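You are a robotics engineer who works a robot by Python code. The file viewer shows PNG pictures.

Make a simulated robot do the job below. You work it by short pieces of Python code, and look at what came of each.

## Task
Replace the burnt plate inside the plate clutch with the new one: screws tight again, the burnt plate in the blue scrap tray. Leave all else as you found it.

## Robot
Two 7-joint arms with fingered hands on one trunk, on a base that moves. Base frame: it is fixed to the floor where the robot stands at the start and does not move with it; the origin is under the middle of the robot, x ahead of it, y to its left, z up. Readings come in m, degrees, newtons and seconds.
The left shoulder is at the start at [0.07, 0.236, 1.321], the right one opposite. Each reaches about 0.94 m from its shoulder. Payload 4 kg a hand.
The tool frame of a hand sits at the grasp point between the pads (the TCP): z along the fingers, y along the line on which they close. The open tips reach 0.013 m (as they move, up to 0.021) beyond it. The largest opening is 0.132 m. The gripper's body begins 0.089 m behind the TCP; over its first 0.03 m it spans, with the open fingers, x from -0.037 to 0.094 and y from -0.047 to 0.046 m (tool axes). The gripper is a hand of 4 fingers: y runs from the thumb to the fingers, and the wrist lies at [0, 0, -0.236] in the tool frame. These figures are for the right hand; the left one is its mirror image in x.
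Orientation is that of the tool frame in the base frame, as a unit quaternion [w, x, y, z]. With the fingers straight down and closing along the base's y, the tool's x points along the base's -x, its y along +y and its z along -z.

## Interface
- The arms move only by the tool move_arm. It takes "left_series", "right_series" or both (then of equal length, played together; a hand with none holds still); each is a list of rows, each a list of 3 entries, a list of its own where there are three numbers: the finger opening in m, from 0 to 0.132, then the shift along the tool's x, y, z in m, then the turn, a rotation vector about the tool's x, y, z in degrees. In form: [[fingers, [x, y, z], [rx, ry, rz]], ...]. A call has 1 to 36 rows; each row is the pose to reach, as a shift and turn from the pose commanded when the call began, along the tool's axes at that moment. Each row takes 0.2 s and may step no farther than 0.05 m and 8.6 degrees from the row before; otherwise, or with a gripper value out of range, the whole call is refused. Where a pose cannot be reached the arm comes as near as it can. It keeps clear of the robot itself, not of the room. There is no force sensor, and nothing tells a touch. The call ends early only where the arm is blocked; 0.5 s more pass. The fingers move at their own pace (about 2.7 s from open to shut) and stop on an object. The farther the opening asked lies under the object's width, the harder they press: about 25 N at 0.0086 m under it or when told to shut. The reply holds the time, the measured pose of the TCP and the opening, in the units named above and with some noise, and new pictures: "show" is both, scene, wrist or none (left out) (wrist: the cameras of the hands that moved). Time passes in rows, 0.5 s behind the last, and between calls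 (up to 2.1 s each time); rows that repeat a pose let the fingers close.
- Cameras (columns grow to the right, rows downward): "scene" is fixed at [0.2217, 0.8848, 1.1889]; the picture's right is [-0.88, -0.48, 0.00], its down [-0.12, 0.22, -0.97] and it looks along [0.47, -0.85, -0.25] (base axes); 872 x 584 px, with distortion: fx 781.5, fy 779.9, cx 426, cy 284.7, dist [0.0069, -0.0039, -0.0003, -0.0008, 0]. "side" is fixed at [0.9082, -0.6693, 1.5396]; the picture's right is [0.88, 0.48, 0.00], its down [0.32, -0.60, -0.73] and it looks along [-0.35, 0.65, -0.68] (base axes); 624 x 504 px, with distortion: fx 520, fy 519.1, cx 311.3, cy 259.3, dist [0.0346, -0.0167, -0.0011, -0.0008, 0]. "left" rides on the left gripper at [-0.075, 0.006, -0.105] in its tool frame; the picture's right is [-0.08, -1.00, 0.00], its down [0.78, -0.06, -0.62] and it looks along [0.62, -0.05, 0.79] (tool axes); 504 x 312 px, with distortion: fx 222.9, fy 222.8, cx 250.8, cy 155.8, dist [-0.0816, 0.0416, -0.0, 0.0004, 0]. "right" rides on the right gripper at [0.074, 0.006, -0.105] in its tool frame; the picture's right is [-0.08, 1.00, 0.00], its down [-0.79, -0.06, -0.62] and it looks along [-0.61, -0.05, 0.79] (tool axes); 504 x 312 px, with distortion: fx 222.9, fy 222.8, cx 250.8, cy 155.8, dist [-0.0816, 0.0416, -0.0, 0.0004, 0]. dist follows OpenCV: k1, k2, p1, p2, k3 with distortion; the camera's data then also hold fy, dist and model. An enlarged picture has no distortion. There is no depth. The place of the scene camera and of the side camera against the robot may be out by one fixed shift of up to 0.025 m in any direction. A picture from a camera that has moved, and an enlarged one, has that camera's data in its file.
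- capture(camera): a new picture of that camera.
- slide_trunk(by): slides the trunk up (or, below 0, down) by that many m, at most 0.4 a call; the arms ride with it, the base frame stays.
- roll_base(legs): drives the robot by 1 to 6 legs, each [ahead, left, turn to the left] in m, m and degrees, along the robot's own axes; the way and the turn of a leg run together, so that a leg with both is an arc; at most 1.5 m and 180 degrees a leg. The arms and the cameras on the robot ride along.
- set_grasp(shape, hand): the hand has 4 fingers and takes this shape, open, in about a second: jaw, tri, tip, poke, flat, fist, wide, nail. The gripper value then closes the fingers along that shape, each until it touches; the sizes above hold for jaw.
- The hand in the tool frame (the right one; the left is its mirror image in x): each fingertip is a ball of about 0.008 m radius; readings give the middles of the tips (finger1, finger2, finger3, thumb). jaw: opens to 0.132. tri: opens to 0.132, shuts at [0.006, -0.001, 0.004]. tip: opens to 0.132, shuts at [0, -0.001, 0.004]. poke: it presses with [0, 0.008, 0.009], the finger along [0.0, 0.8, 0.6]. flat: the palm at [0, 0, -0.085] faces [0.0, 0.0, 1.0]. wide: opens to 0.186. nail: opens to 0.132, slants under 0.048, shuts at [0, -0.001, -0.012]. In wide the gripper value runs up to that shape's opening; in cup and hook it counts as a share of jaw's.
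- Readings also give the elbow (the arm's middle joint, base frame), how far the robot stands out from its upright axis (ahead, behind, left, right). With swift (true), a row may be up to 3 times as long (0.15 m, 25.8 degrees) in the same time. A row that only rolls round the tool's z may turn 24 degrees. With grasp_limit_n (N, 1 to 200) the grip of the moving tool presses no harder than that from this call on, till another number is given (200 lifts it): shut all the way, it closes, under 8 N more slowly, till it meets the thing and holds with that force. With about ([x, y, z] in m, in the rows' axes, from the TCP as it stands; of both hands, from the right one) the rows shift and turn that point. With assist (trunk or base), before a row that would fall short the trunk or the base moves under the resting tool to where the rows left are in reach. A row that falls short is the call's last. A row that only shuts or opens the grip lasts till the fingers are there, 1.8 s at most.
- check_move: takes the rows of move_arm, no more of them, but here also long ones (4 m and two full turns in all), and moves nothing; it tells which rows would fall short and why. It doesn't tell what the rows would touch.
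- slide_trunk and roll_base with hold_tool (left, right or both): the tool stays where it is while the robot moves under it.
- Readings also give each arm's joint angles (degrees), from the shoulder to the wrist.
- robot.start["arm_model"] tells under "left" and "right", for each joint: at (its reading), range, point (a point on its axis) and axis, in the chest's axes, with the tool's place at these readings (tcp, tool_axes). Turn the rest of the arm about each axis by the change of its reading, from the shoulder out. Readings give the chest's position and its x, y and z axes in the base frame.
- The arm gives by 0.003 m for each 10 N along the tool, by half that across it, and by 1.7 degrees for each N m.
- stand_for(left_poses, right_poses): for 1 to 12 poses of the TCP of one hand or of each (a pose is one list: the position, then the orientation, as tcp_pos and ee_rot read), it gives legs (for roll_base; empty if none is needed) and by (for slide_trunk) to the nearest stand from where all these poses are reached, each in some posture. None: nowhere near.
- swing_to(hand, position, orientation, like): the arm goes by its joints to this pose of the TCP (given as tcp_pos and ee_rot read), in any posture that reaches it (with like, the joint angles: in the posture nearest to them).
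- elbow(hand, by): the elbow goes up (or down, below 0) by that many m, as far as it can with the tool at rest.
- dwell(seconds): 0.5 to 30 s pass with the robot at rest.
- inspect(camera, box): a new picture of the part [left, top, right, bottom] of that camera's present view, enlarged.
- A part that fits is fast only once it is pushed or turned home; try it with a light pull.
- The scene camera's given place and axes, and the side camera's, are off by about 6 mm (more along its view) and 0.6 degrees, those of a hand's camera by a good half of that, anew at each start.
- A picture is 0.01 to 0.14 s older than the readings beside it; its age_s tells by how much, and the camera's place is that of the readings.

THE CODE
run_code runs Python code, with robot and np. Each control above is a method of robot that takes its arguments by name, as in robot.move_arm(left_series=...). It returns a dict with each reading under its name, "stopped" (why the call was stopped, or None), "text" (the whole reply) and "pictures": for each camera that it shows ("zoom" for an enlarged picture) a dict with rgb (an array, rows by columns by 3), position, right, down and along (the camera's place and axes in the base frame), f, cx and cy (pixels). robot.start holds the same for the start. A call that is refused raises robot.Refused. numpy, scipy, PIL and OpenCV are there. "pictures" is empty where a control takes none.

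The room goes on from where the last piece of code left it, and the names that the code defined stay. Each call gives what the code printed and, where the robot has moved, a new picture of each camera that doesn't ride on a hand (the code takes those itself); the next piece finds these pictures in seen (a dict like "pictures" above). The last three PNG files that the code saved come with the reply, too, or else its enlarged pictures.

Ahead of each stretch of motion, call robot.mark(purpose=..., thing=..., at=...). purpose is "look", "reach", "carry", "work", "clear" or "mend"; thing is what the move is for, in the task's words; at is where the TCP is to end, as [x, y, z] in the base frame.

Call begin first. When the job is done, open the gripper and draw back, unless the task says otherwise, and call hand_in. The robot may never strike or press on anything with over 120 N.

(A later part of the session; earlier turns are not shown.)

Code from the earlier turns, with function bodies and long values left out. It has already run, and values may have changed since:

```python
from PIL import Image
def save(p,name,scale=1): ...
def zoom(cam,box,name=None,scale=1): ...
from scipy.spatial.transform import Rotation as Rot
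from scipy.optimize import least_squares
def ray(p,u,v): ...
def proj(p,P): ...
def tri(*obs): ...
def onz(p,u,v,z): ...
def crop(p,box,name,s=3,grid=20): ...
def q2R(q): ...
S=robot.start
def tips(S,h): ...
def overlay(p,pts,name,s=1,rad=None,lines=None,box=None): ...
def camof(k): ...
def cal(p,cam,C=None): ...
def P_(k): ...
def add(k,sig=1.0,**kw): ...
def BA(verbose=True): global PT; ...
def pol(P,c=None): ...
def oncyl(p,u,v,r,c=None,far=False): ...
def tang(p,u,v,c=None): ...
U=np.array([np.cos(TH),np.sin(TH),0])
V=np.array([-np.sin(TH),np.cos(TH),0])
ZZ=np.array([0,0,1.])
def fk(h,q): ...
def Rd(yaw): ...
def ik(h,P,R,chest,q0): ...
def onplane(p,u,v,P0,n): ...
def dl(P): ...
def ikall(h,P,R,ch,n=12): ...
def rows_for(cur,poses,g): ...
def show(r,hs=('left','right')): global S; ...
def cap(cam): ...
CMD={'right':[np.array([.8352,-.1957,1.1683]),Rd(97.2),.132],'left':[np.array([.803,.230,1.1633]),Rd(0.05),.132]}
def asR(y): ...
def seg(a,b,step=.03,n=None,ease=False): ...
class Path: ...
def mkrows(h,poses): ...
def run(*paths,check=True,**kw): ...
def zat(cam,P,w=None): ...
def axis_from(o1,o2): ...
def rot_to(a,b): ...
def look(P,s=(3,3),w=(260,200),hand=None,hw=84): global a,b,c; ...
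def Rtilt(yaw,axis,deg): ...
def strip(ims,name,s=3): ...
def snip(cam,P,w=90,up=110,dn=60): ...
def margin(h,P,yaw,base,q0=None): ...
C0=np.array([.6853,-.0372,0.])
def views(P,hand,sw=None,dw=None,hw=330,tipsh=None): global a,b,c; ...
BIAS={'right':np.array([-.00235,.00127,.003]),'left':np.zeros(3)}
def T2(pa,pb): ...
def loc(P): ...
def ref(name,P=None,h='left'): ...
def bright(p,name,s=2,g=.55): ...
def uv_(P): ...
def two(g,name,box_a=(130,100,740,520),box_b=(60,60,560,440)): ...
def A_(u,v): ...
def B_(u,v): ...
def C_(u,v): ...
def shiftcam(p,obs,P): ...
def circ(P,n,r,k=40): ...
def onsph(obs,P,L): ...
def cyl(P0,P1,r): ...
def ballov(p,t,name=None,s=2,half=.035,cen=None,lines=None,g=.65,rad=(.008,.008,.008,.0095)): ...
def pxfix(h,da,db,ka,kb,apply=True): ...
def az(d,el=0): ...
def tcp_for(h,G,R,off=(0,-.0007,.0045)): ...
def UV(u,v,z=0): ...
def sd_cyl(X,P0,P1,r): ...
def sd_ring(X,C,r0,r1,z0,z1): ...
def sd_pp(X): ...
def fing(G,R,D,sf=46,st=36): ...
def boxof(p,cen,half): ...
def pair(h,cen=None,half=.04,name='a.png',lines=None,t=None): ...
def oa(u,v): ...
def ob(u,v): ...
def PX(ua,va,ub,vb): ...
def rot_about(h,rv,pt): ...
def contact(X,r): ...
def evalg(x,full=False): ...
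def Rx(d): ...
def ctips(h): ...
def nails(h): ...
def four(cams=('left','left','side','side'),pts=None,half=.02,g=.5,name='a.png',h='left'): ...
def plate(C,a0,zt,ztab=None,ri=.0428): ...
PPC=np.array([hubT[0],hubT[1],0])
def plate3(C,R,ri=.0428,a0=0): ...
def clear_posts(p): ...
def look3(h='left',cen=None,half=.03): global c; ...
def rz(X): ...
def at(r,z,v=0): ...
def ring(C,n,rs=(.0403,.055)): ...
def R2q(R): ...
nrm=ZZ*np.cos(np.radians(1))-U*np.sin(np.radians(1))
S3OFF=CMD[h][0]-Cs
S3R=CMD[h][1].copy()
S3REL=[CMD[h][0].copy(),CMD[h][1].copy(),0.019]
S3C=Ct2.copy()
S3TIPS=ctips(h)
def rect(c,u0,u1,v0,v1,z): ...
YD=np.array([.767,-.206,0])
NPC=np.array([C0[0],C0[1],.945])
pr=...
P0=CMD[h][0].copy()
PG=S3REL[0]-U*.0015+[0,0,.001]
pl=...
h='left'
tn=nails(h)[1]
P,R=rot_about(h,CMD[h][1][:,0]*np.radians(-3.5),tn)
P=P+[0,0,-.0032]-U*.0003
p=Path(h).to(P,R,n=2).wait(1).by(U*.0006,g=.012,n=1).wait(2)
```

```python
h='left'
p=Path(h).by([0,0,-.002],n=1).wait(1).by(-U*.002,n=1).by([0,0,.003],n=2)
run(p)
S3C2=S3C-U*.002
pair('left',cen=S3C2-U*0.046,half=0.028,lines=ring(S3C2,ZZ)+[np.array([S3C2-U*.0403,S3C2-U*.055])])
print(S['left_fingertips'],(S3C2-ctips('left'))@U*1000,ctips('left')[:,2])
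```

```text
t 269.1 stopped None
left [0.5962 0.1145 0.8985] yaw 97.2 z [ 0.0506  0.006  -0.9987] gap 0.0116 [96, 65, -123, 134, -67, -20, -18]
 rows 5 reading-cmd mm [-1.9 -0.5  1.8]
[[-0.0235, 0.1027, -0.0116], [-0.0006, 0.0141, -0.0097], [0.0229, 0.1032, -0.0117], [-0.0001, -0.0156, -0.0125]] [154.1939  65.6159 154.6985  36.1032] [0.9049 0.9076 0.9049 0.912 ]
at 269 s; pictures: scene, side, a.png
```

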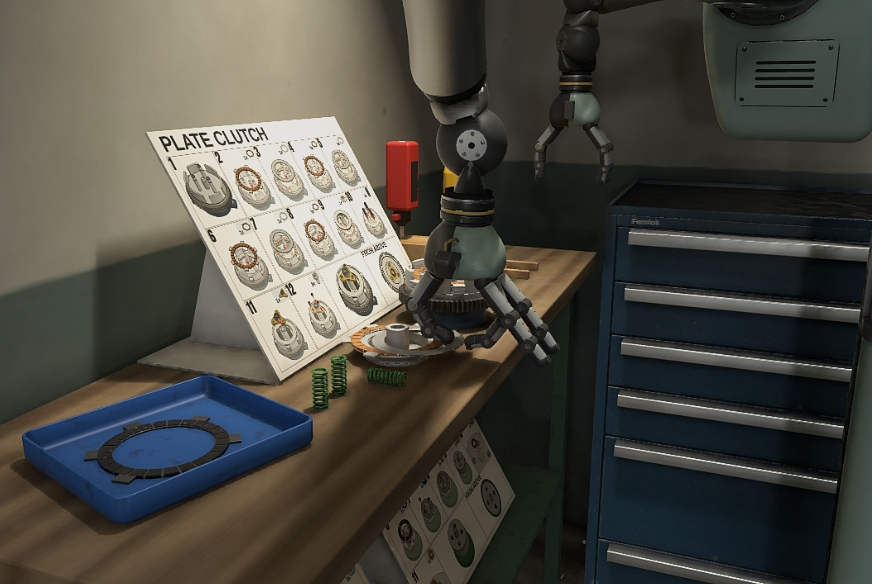

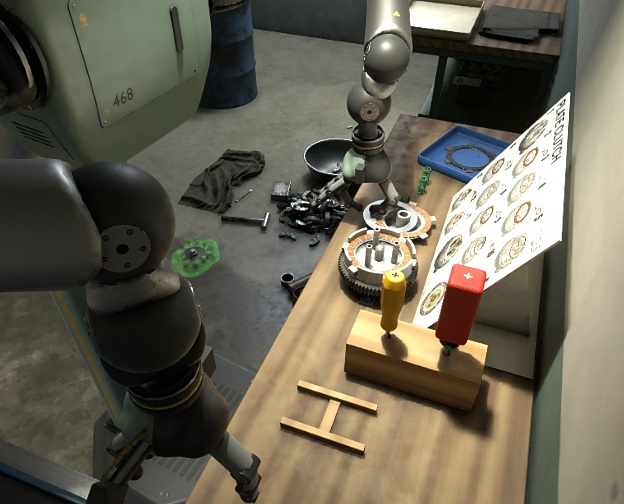

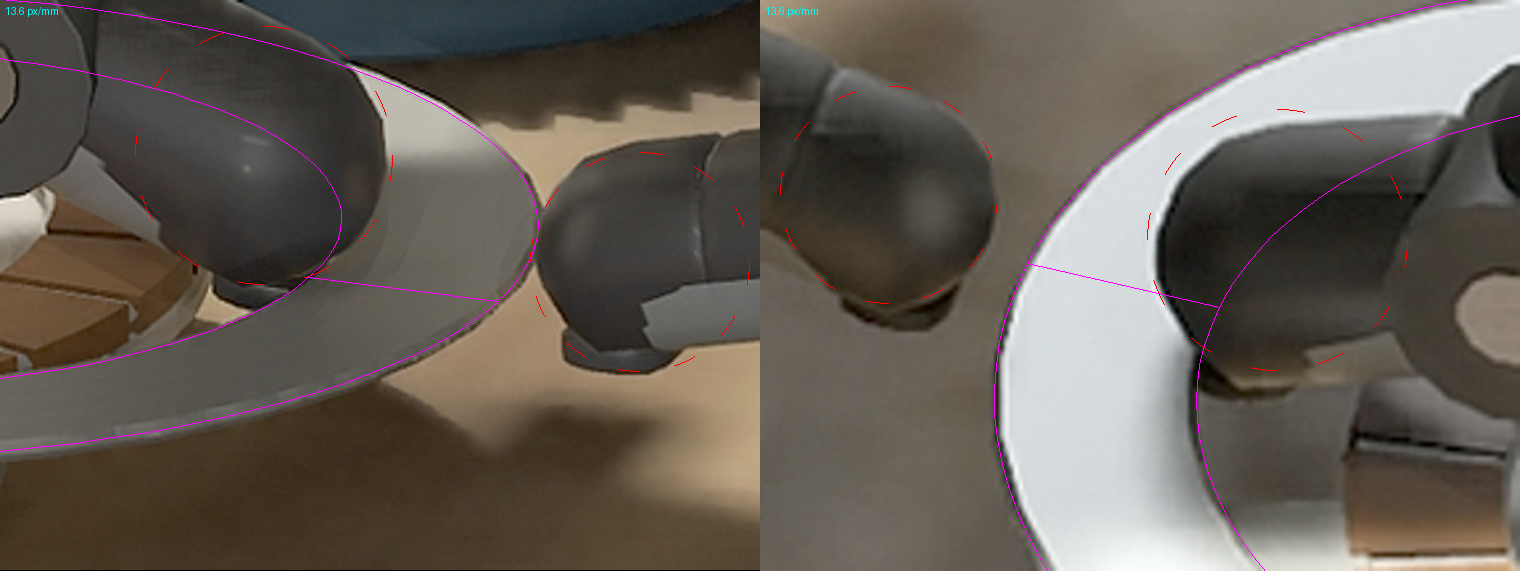

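```python
h='left'
tn=nails(h)[1]
P,R=rot_about(h,CMD[h][1][:,0]*np.radians(-2.5),tn)
p=Path(h).to(P+U*.0012+[0,0,.0005],R,g=.008,n=1).wait(1).by(U*.0017+[0,0,.0005],g=.003,n=1).wait(4)
run(p,grasp_limit_n=5)
pair('left',cen=S3C2-U*0.046,half=0.028,lines=ring(S3C2,ZZ)+[np.array([S3C2-U*.0403,S3C2-U*.055])],name='b.png')
print(S['left_fingertips'],(S3C2-ctips('left'))@U*1000,ctips('left')[:,2])
robot.mark(purpose='carry',thing='steel plate back into the clutch',at=(C0+[0,0,.95]+S3OFF).tolist())
pin=nails(h).mean(0)+[0,0,.003]
rv=Rot.from_matrix(S3R@CMD[h][1].T).as_rotvec();print(np.degrees(np.linalg.norm(rv)))
P,R=rot_about(h,rv,pin)
p=Path(h).by([0,0,.004],n=2).to(P+[0,0,.012],R,n=5)
run(p)
Cs=CMD[h][0]-S3OFF
pair('left',cen=Cs-U*0.005,half=0.075,lines=ring(Cs,nrm))
```

```text
t 270.6 stopped None
left [0.598  0.115  0.8995] yaw 97.1 z [ 0.0085  0.0005 -1.    ] gap 0.0078 [96, 64, -122, 132, -68, -16, -19]
 rows 7 reading-cmd mm [-2.9 -0.4  1.4]
[[-0.0232, 0.085, 0.0001], [0.0002, 0.0105, -0.0109], [0.0233, 0.0909, -0.0031], [0.0, -0.0136, -0.0135]] [133.1886  58.7874 139.1163  34.711 ] [0.8992 0.9109 0.9024 0.9137]
6.999999999999997
t 272.5 stopped None
left [0.5996 0.1166 0.9121] yaw 97.1 z [ 0.1219  0.0174 -0.9924] gap 0.0067 [97, 67, -122, 137, -68, -24, -17]
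 rows 7 reading-cmd mm [-1.9  1.1  2.1]
at 272 s; pictures: scene, side, b.png, a.png
```

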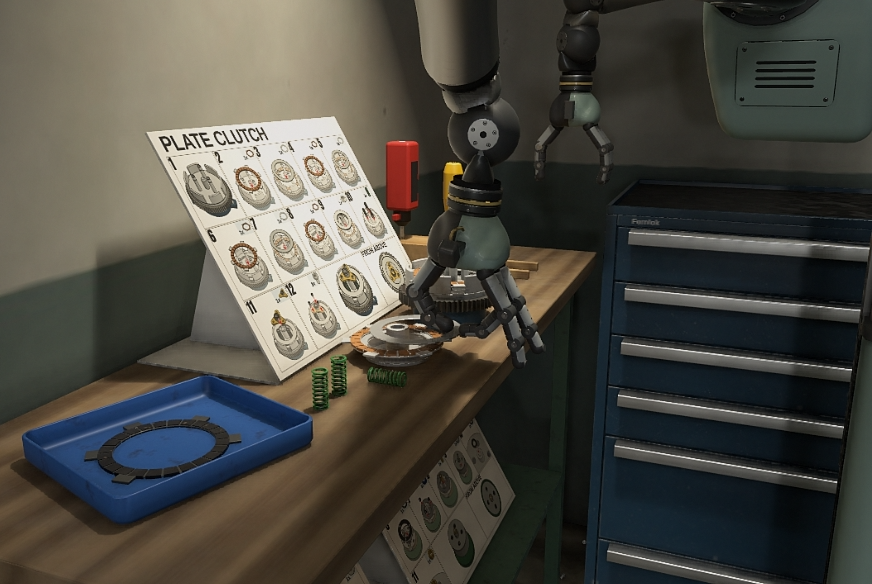

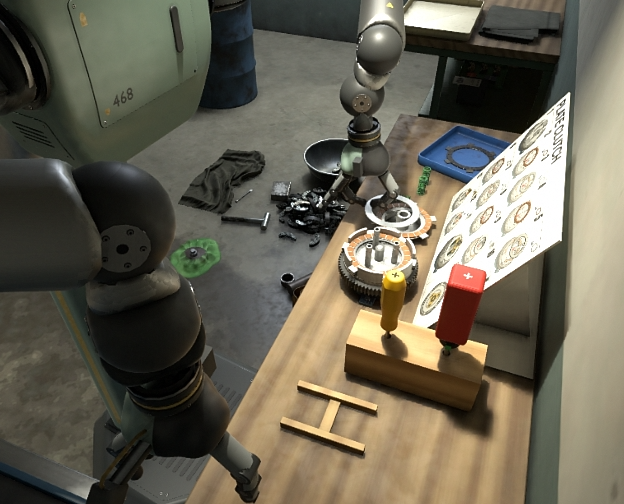

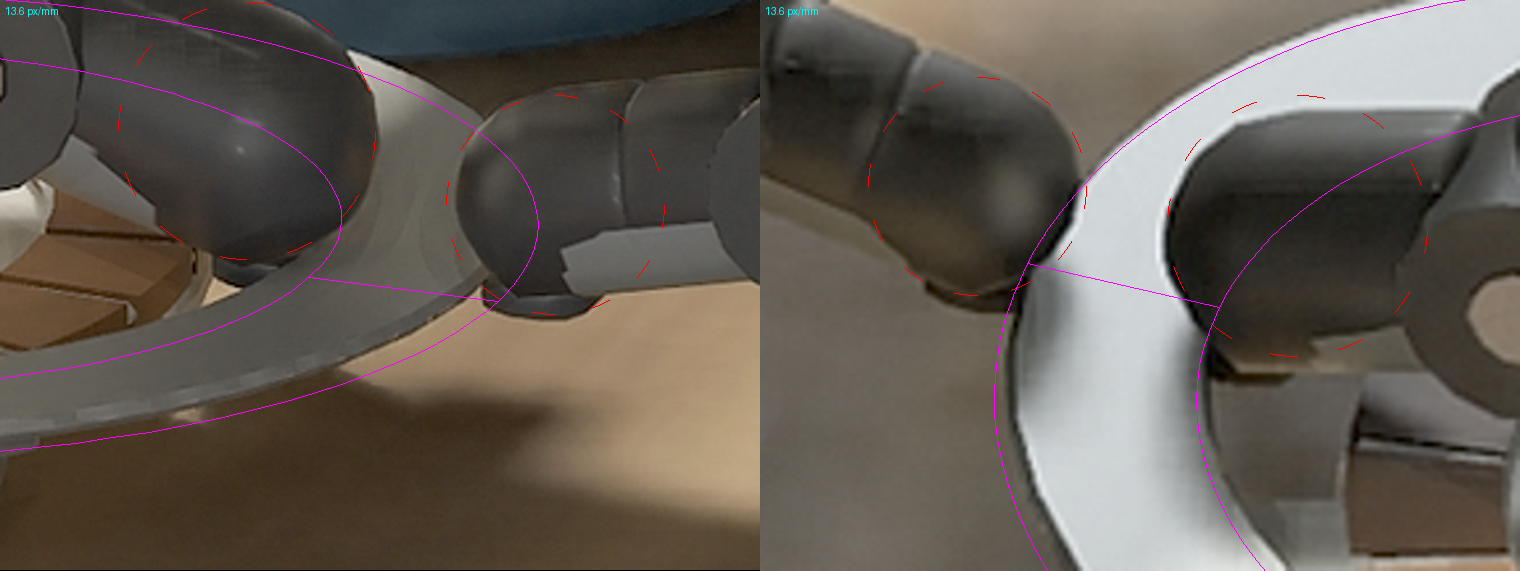

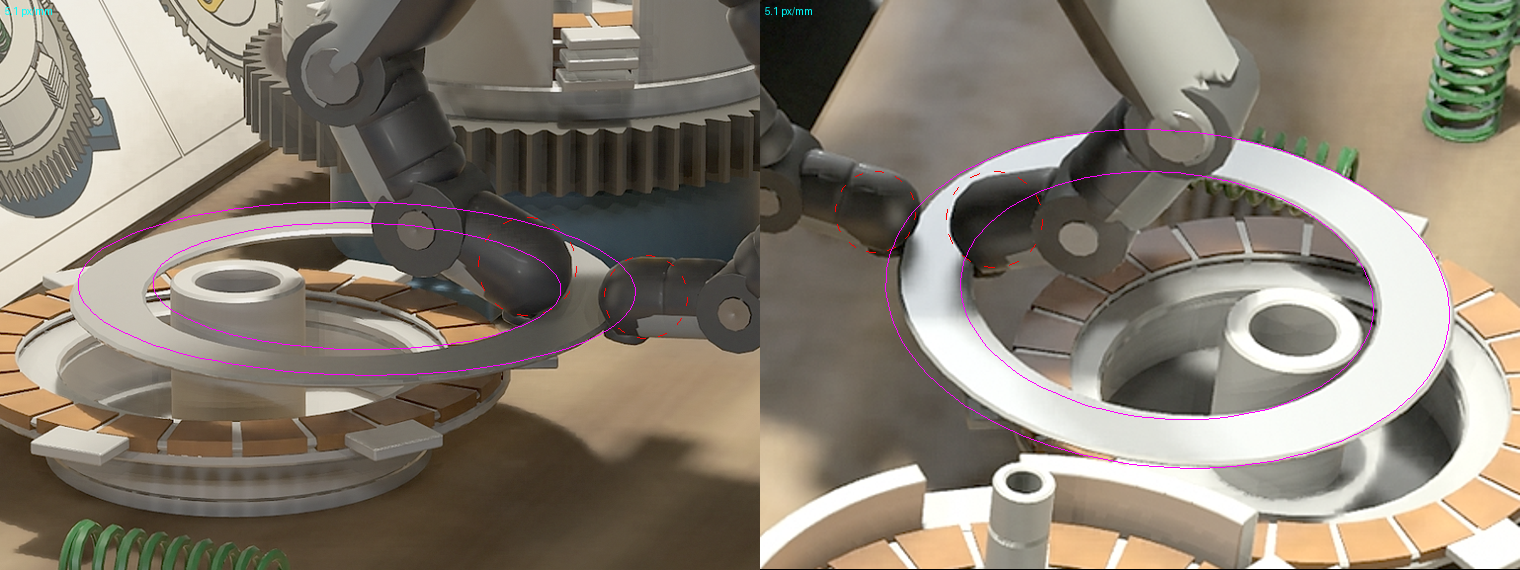

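```python
h='left'
P0=CMD[h][0].copy()
R2=S3R@Rx(1.0)
PT=np.array([C0[0],C0[1],.966])+S3OFF-U*.0015
p=Path(h).by([0,0,.012],n=2).curve([P0+[0,0,.125],PT+[0,0.0,.06]],PT+[0,0,.02],R2,step=.025).to(PT,n=4)
for e in p.p: print((e[0]-S3OFF).round(4),round(np.linalg.norm((e[0]-S3OFF-C0)[:2]),3))
run(p)
Cs=np.array([C0[0],C0[1],.966])
pair('left',cen=Cs-U*0.005-[0,0,.005],half=0.072,lines=ring(Cs,ZZ))
```

```text
[0.6466 0.1198 0.9241] 0.162
[0.6466 0.1198 0.9301] 0.162
[0.6467 0.1193 0.9402] 0.161
[0.6473 0.1169 0.9547] 0.159
[0.6488 0.1105 0.9719] 0.152
[0.6517 0.0984 0.989 ] 0.14
[0.6559 0.0805 1.0029] 0.121
[0.661  0.0588 1.0119] 0.099
[0.6665 0.0358 1.016 ] 0.075
[0.6718 0.0133 1.0158] 0.052
[ 0.6766 -0.007   1.012 ] 0.031
[ 0.6805 -0.0236  1.005 ] 0.014
[ 0.6831 -0.0343  0.9954] 0.004
[ 0.6838 -0.0374  0.986 ] 0.002
[ 0.6838 -0.0374  0.981 ] 0.002
[ 0.6838 -0.0374  0.976 ] 0.002
[ 0.6838 -0.0374  0.971 ] 0.002
[ 0.6838 -0.0374  0.966 ] 0.002
t 277.0 stopped None
left [ 0.6352 -0.0417  0.9602] yaw 97.0 z [ 0.1429  0.02   -0.9895] gap 0.0065 [104, 30, -117, 134, -70, -13, 18]
 rows 18 reading-cmd mm [-3.5 -0.   2.3]
at 277 s; pictures: scene, side, a.png
```

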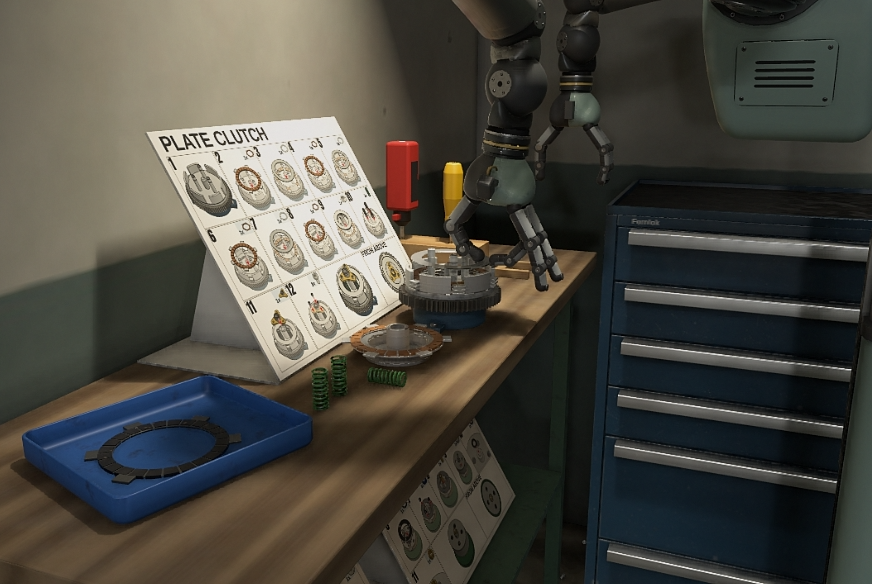

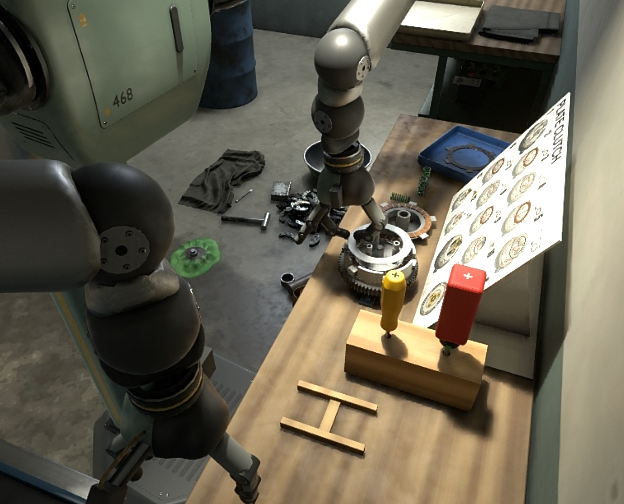

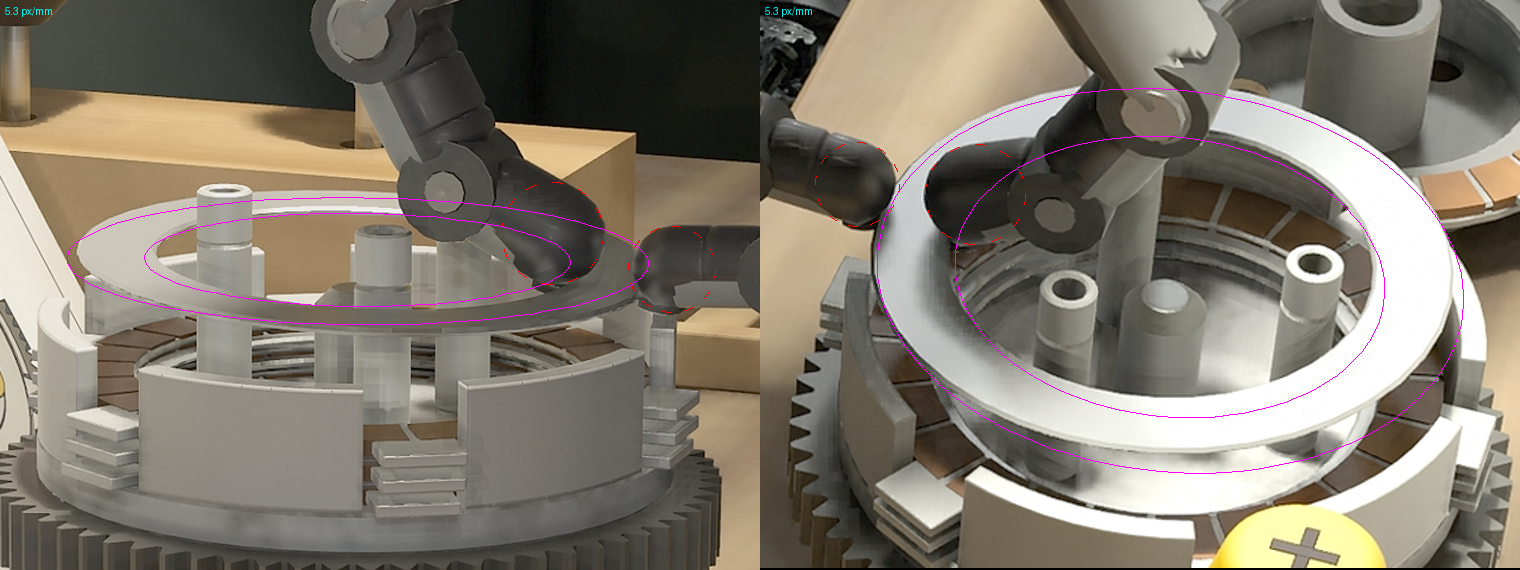

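```python
def fitring(pts,C,n0=ZZ,freeN=True):
    "pts: (obs(p,u,v), radius)"
    def f(x):
        c=C+x[:3]/1000;n=n0+(U*x[3]+V*x[4])/100*(1 if freeN else 0);n=n/np.linalg.norm(n);o=[]
        for (p_,u,v),r_ in pts:
            q=proj(p_,circ(c,n,r_,720));k=p_['f']/((c-p_['position'])@p_['along'])/1000
            d=q[1:]-q[:-1];t=np.clip(((np.array([u,v])-q[:-1])*d).sum(1)/((d*d).sum(1)+1e-12),0,1)
            e=np.array([u,v])-(q[:-1]+d*t[:,None]);i=np.argmin((e*e).sum(1));o.append((e[i,0]*d[i,1]-e[i,1]*d[i,0])/np.linalg.norm(d[i])/k)
        return np.r_[o,x*.01]
    s=least_squares(f,np.zeros(5),diff_step=1e-3,x_scale=1,loss='soft_l1',f_scale=.5);x=s.x
    n=n0+(U*x[3]+V*x[4])/100*(1 if freeN else 0);n/=np.linalg.norm(n)
    print('dU %.1f dV %.1f dz %.1f  n.U %.1f deg n.V %.1f deg'%(x[:3]@U,x[:3]@V,x[2],np.degrees(n@U),np.degrees(n@V)),'res',s.fun[:-5].round(1))
    return C+x[:3]/1000,n
ro,ri=.055,.0403
pts=[(oa(77,243),ro),(oa(330,191),ro),(oa(400,329),ro),(oa(153,247),ri),(oa(340,211),ri),(oa(400,308),ri),(oa(600,308),ro),
     (ob(876,255),ro),(ob(1450,275),ro),(ob(1180,446),ro),(ob(950,262),ri),(ob(1372,262),ri),(ob(1175,397),ri),(ob(1000,108),ro),(ob(1300,172),ri)]
Cf,nf=fitring(pts,Cs)
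pair('left',cen=Cs-U*0.005-[0,0,.005],half=0.072,lines=ring(Cf,nf))
```

```text
dU -2.3 dV 2.5 dz 0.9  n.U -0.8 deg n.V 1.2 deg res [-0.2  0.1  0.5 -0.2  0.7  0.6 -0.3  1.1  1.   1.1  0.3  0.7  0.2  0.8  0.9]
at 277 s; pictures: a.png
```

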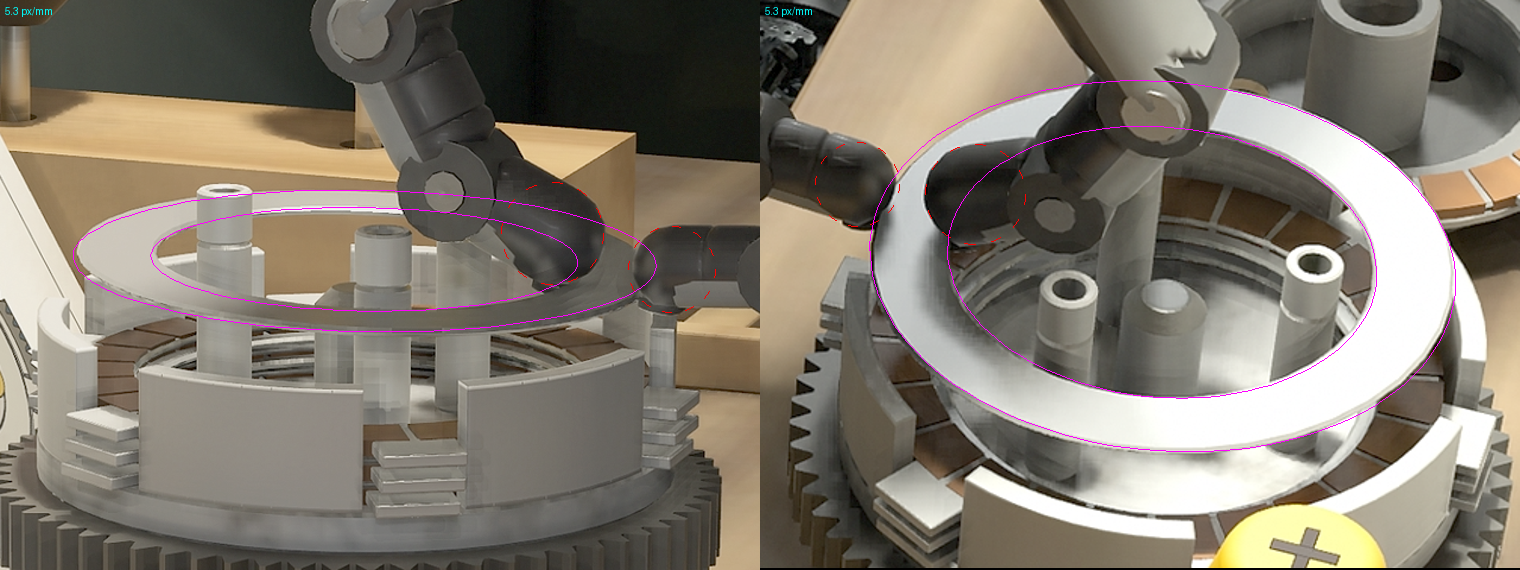

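```python
h='left'
fb=ctips(h)[1];print(rz(fb))
P,R=rot_about(h,[0,0,np.radians(-2.2)],fb)
P=P+U*.0022-V*.0003
pin=nails(h).mean(0)+[0,0,.003]+U*.0022
Q=Rot.from_rotvec(R[:,0]*np.radians(-1.5)).as_matrix();pt=pin-BIAS[h];P2=pt+Q@(P-pt);R2=Q@R
p=Path(h).to(P+[0,0,-.003],R,n=2).to(P2+[0,0,-.0148],R2,n=5)
run(p)
Cs=np.array([C0[0],C0[1],.9505])
pair('left',cen=Cs-U*0.005+[0,0,.003],half=0.072,lines=ring(Cs,ZZ+U*.012,(.0397,.0545)))
print(rz(ctips(h)))
```

```text
[[ 61.9324  -0.4373 969.0301]]
t 278.8 stopped None
left [ 0.638  -0.0424  0.9441] yaw 94.8 z [ 0.1181  0.0134 -0.9929] gap 0.0065 [102, 31, -118, 132, -68, -13, 12]
 rows 7 reading-cmd mm [-2.8 -0.2  1. ]
[[128.5309  24.7225 933.5961]
 [ 59.5926  -0.7427 954.5669]
 [138.7716 -20.7179 937.0876]
 [ 36.0504  -1.7472 958.7698]]
at 279 s; pictures: scene, side, a.png
```

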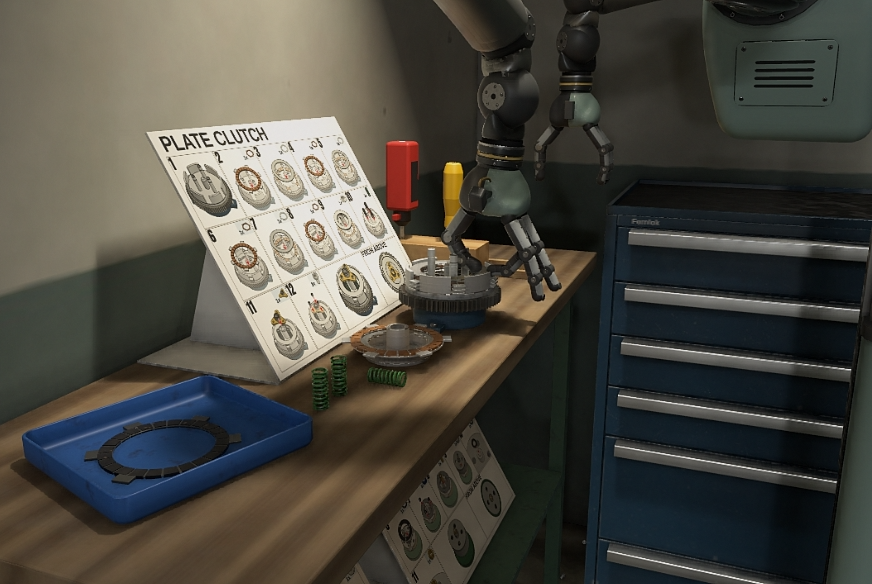

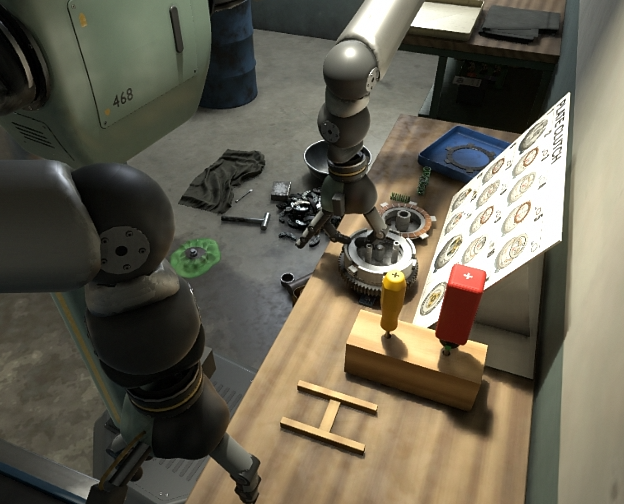

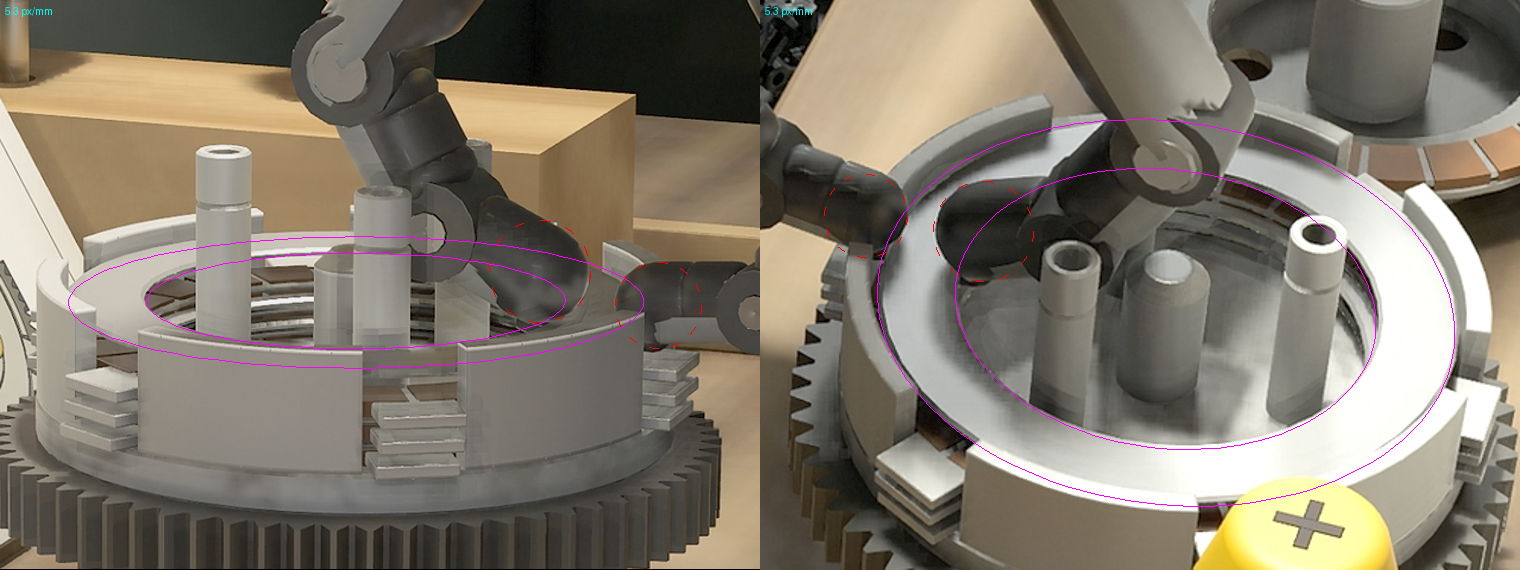

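```python
h='left'
robot.mark(purpose='clear',thing='steel plate',at=(CMD[h][0]+[0,0,.06]).tolist())
p=Path(h).by(-U*.0006+[0,0,.001],g=.019,n=2).wait(3)
run(p)
Cs=np.array([C0[0],C0[1],.9462])
pair('left',cen=Cs-U*0.005+[0,0,.003],half=0.072,lines=ring(Cs,ZZ,(.0397,.0545)))
print(rz(ctips(h)))
```

```text
t 280.8 stopped None
left [ 0.6382 -0.0431  0.9461] yaw 94.9 z [ 0.1182  0.0135 -0.9929] gap 0.0193 [102, 31, -118, 132, -68, -13, 12]
 rows 5 reading-cmd mm [-2.  -0.8  2. ]
[[149.4184  27.2031 945.3944]
 [ 66.1601  -0.3133 955.0342]
 [151.5421 -20.0502 946.2633]
 [ 30.4531  -1.685  960.2277]]
at 281 s; pictures: scene, side, a.png
```

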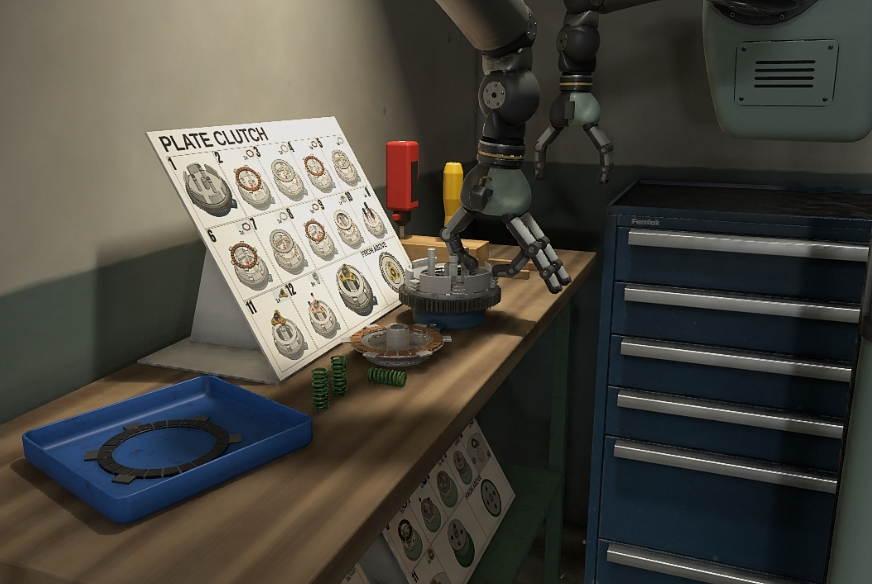

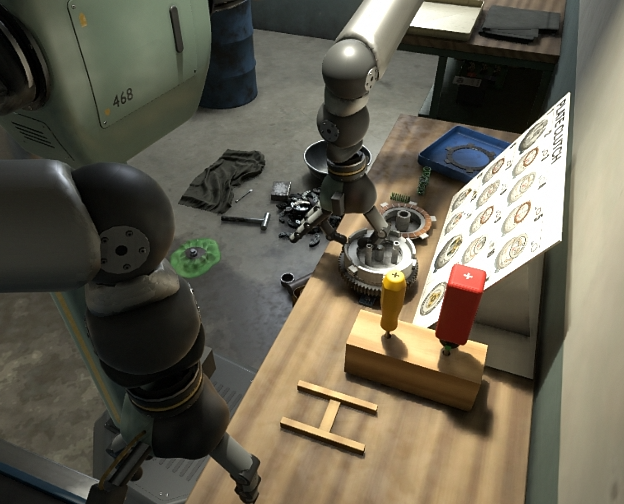

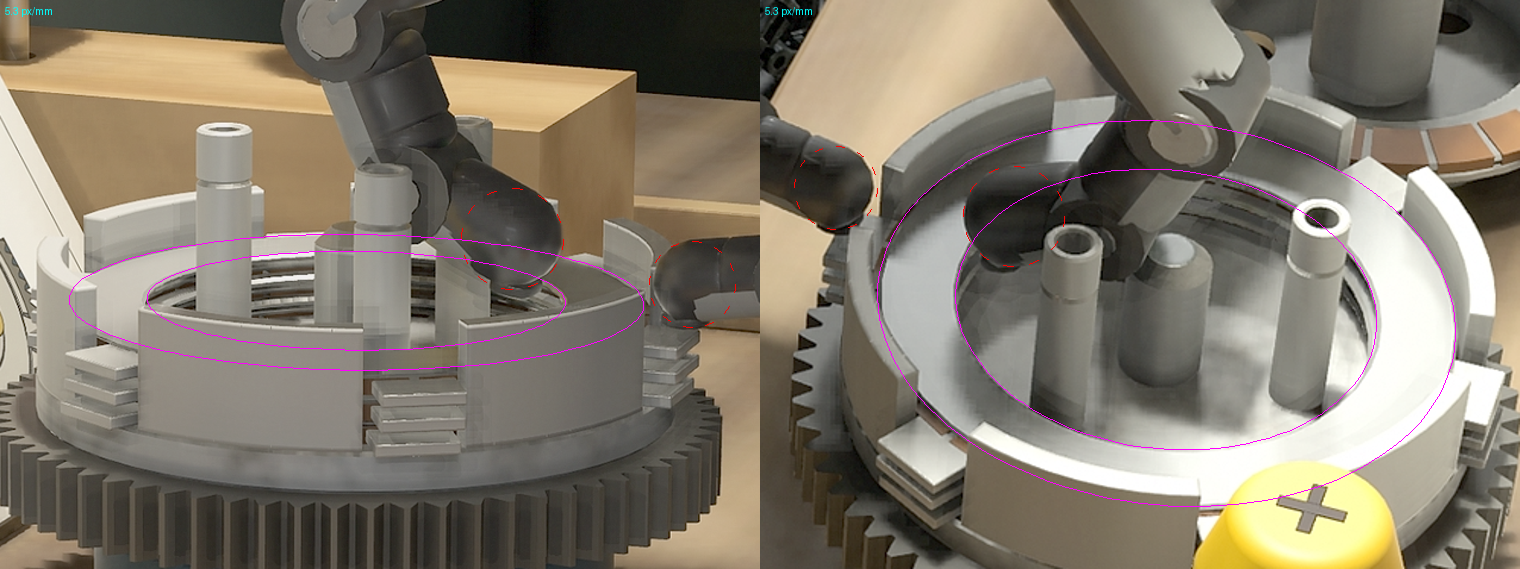

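```python
F4C=np.array([PPC[0],PPC[1],.9023])
L=plate(F4C,-27.85,.9023)+[circ(np.array([PPC[0],PPC[1],.9159]),ZZ,.0125),circ(np.array([PPC[0],PPC[1],.8989]),ZZ,.036)]
a=zat('scene',F4C,190);b=zat('side',F4C,104)
overlay(a,[],'b.png',1.7,lines=L);overlay(b,[],'c.png',2.3,lines=L)
```

```text
at 281 s; pictures: b.png, c.png
```

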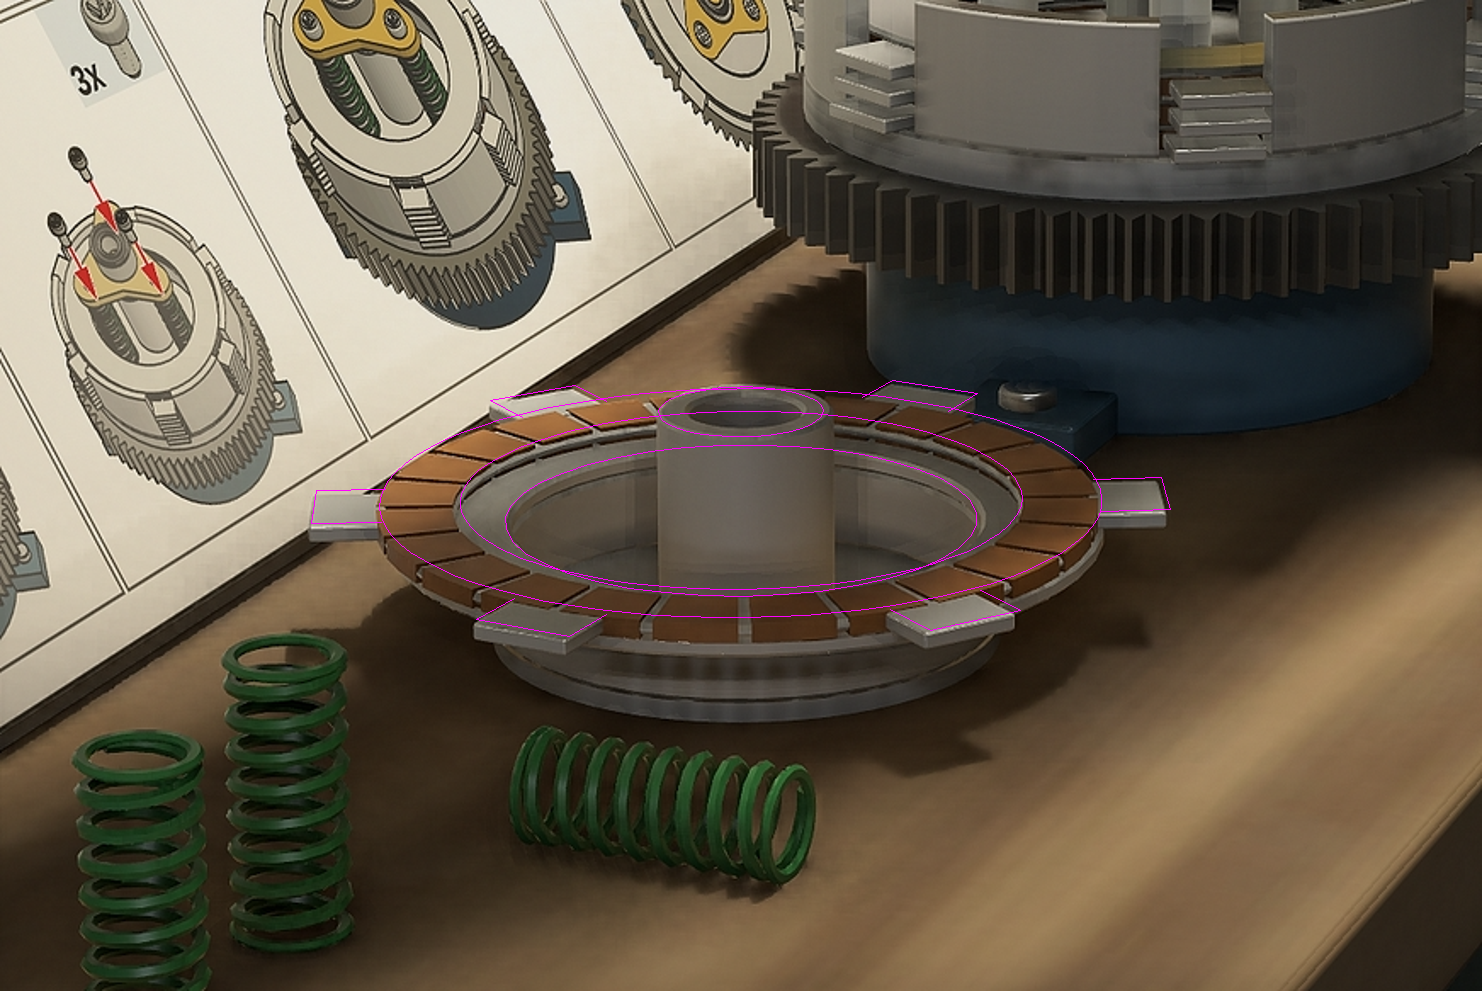

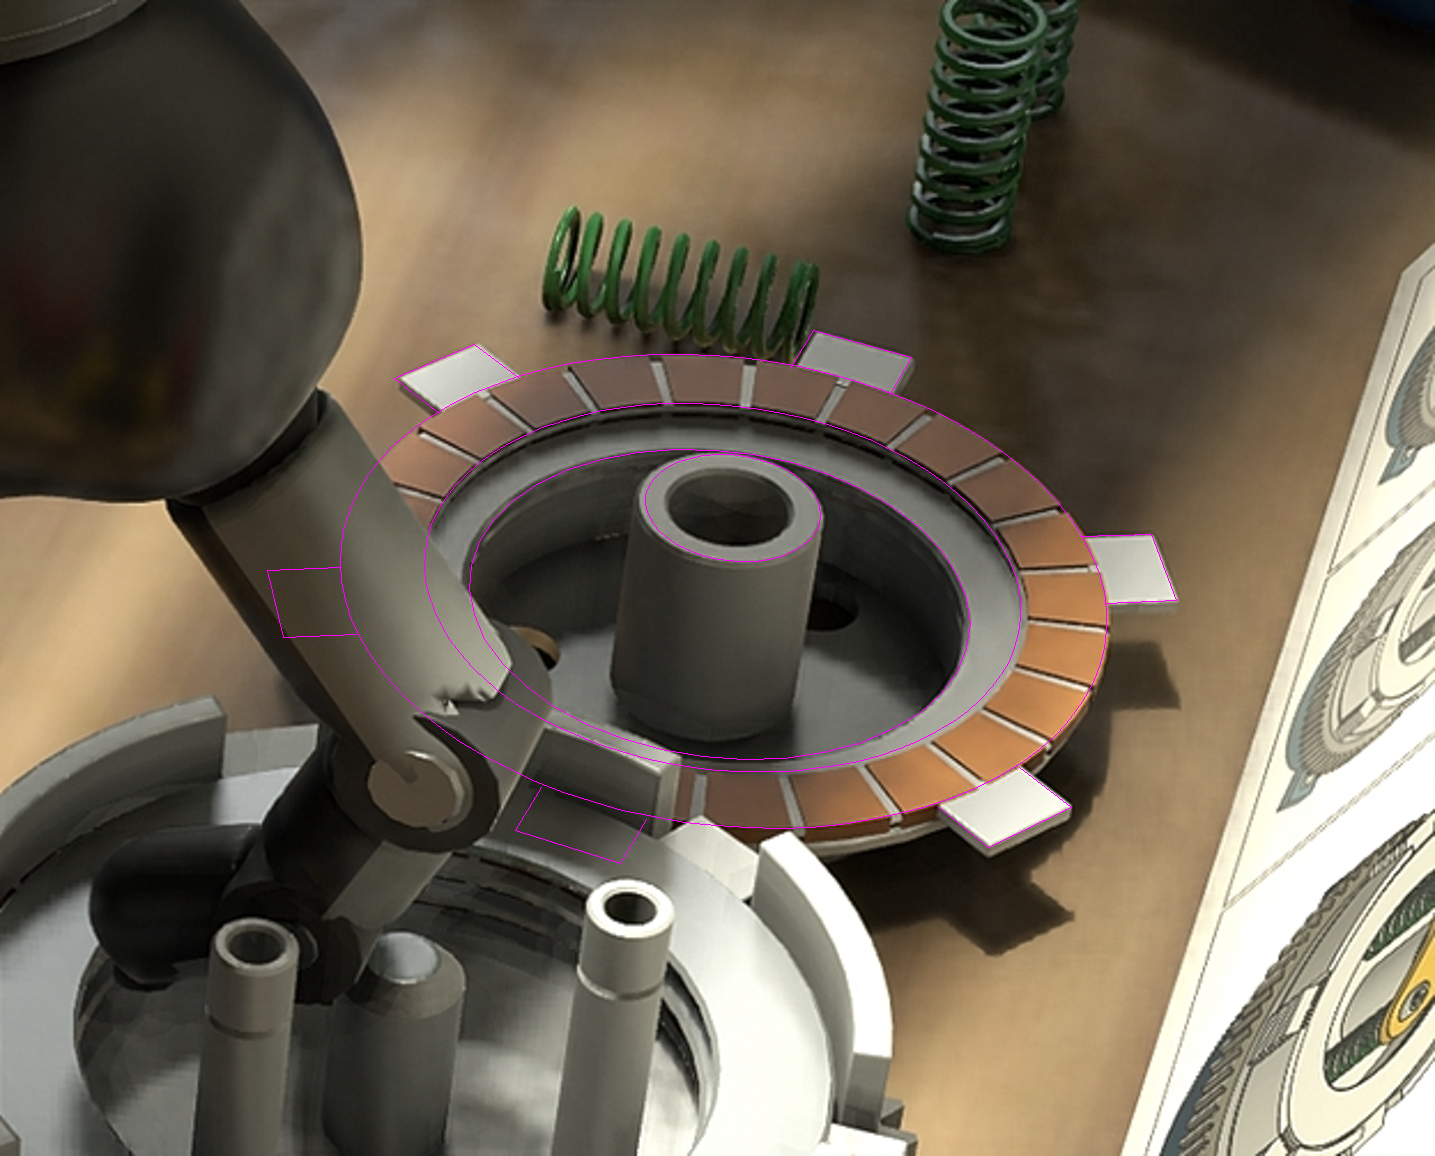

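```python
h='left'
P0=CMD[h][0].copy()
RP=Rd(61.8)
F4C=np.array([PPC[0],PPC[1],.9019])+U*.0003
PG=np.array([F4C[0],F4C[1],.8995+.005])-np.array([-.0022,-.0006,.002])+U*.0003
robot.mark(purpose='reach',thing='top friction plate',at=PG.tolist())
p=Path(h).by([0,0,.008],n=1).by([0,0,.026],n=2).curve([P0+[0,0,.07],PG+[-.01,-.06,.105]],PG+[-.003,0,.085],RP,g=.09,step=.035,v0=.7,rot=(.1,1))
for e in p.p: print(e[0].round(3),e[2])
run(p)
r=robot.set_grasp(shape='wide',hand='left');CMD[h][2]=0.186
p=Path(h).to(PG+[-.002,0,.06],g=0.14,n=3).to(PG+[0,0,.02],n=3).to(PG,n=3).wait(1)
run(p,grasp_limit_n=6)
t=ctips(h);print(t,S['left_fingertips'])
ims=[]
for cam,cen in (('scene',t[3]),('scene',t[1]),('side',t[3]),('side',t[1])):
    cen=cen+(F4C-cen)*.15;q=zat(cam,cen);ims.append(ballov(q,t,half=.032,cen=cen,g=.6,lines=plate(F4C,-28.2,.9019)))
o=Image.new('RGB',(1520,1150))
for k,im in enumerate(ims): o.paste(im,(760*(k%2),575*(k//2)))
o.save('a.png')
```

```text
[ 0.64  -0.042  0.952] 0.019
[ 0.64  -0.042  0.965] 0.019
[ 0.64  -0.042  0.978] 0.019
[ 0.643 -0.03   0.995] 0.09
[ 0.649 -0.004  1.002] 0.09
[0.655 0.027 1.004] 0.09
[0.662 0.058 1.002] 0.09
[0.667 0.087 0.997] 0.09
[0.67  0.11  0.992] 0.09
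[0.672 0.125 0.987] 0.09
t 283.8 stopped None
left [0.6702 0.1245 0.9891] yaw 61.6 z [-0.0027  0.0007 -1.    ] gap 0.0883 [114, 59, -124, 125, -73, 3, -56]
 rows 10 reading-cmd mm [-2.  -0.2  1.6]
t 287.2 stopped None
left [0.6719 0.1247 0.9045] yaw 61.6 z [-0.0027  0.0007 -1.    ] gap 0.1365 [101, 57, -125, 118, -65, -6, -60]
 rows 10 reading-cmd mm [-3.3  0.   2. ]
[[0.615  0.1803 0.9018]
 [0.6034 0.1601 0.9016]
 [0.5938 0.1397 0.9012]
 [0.7419 0.0848 0.9027]] [[-0.0233, 0.0781, 0.0027], [0.0, 0.0788, 0.0029], [0.0225, 0.0776, 0.0033], [0.0009, -0.0789, 0.0018]]
at 287 s; pictures: scene, side, a.png
```

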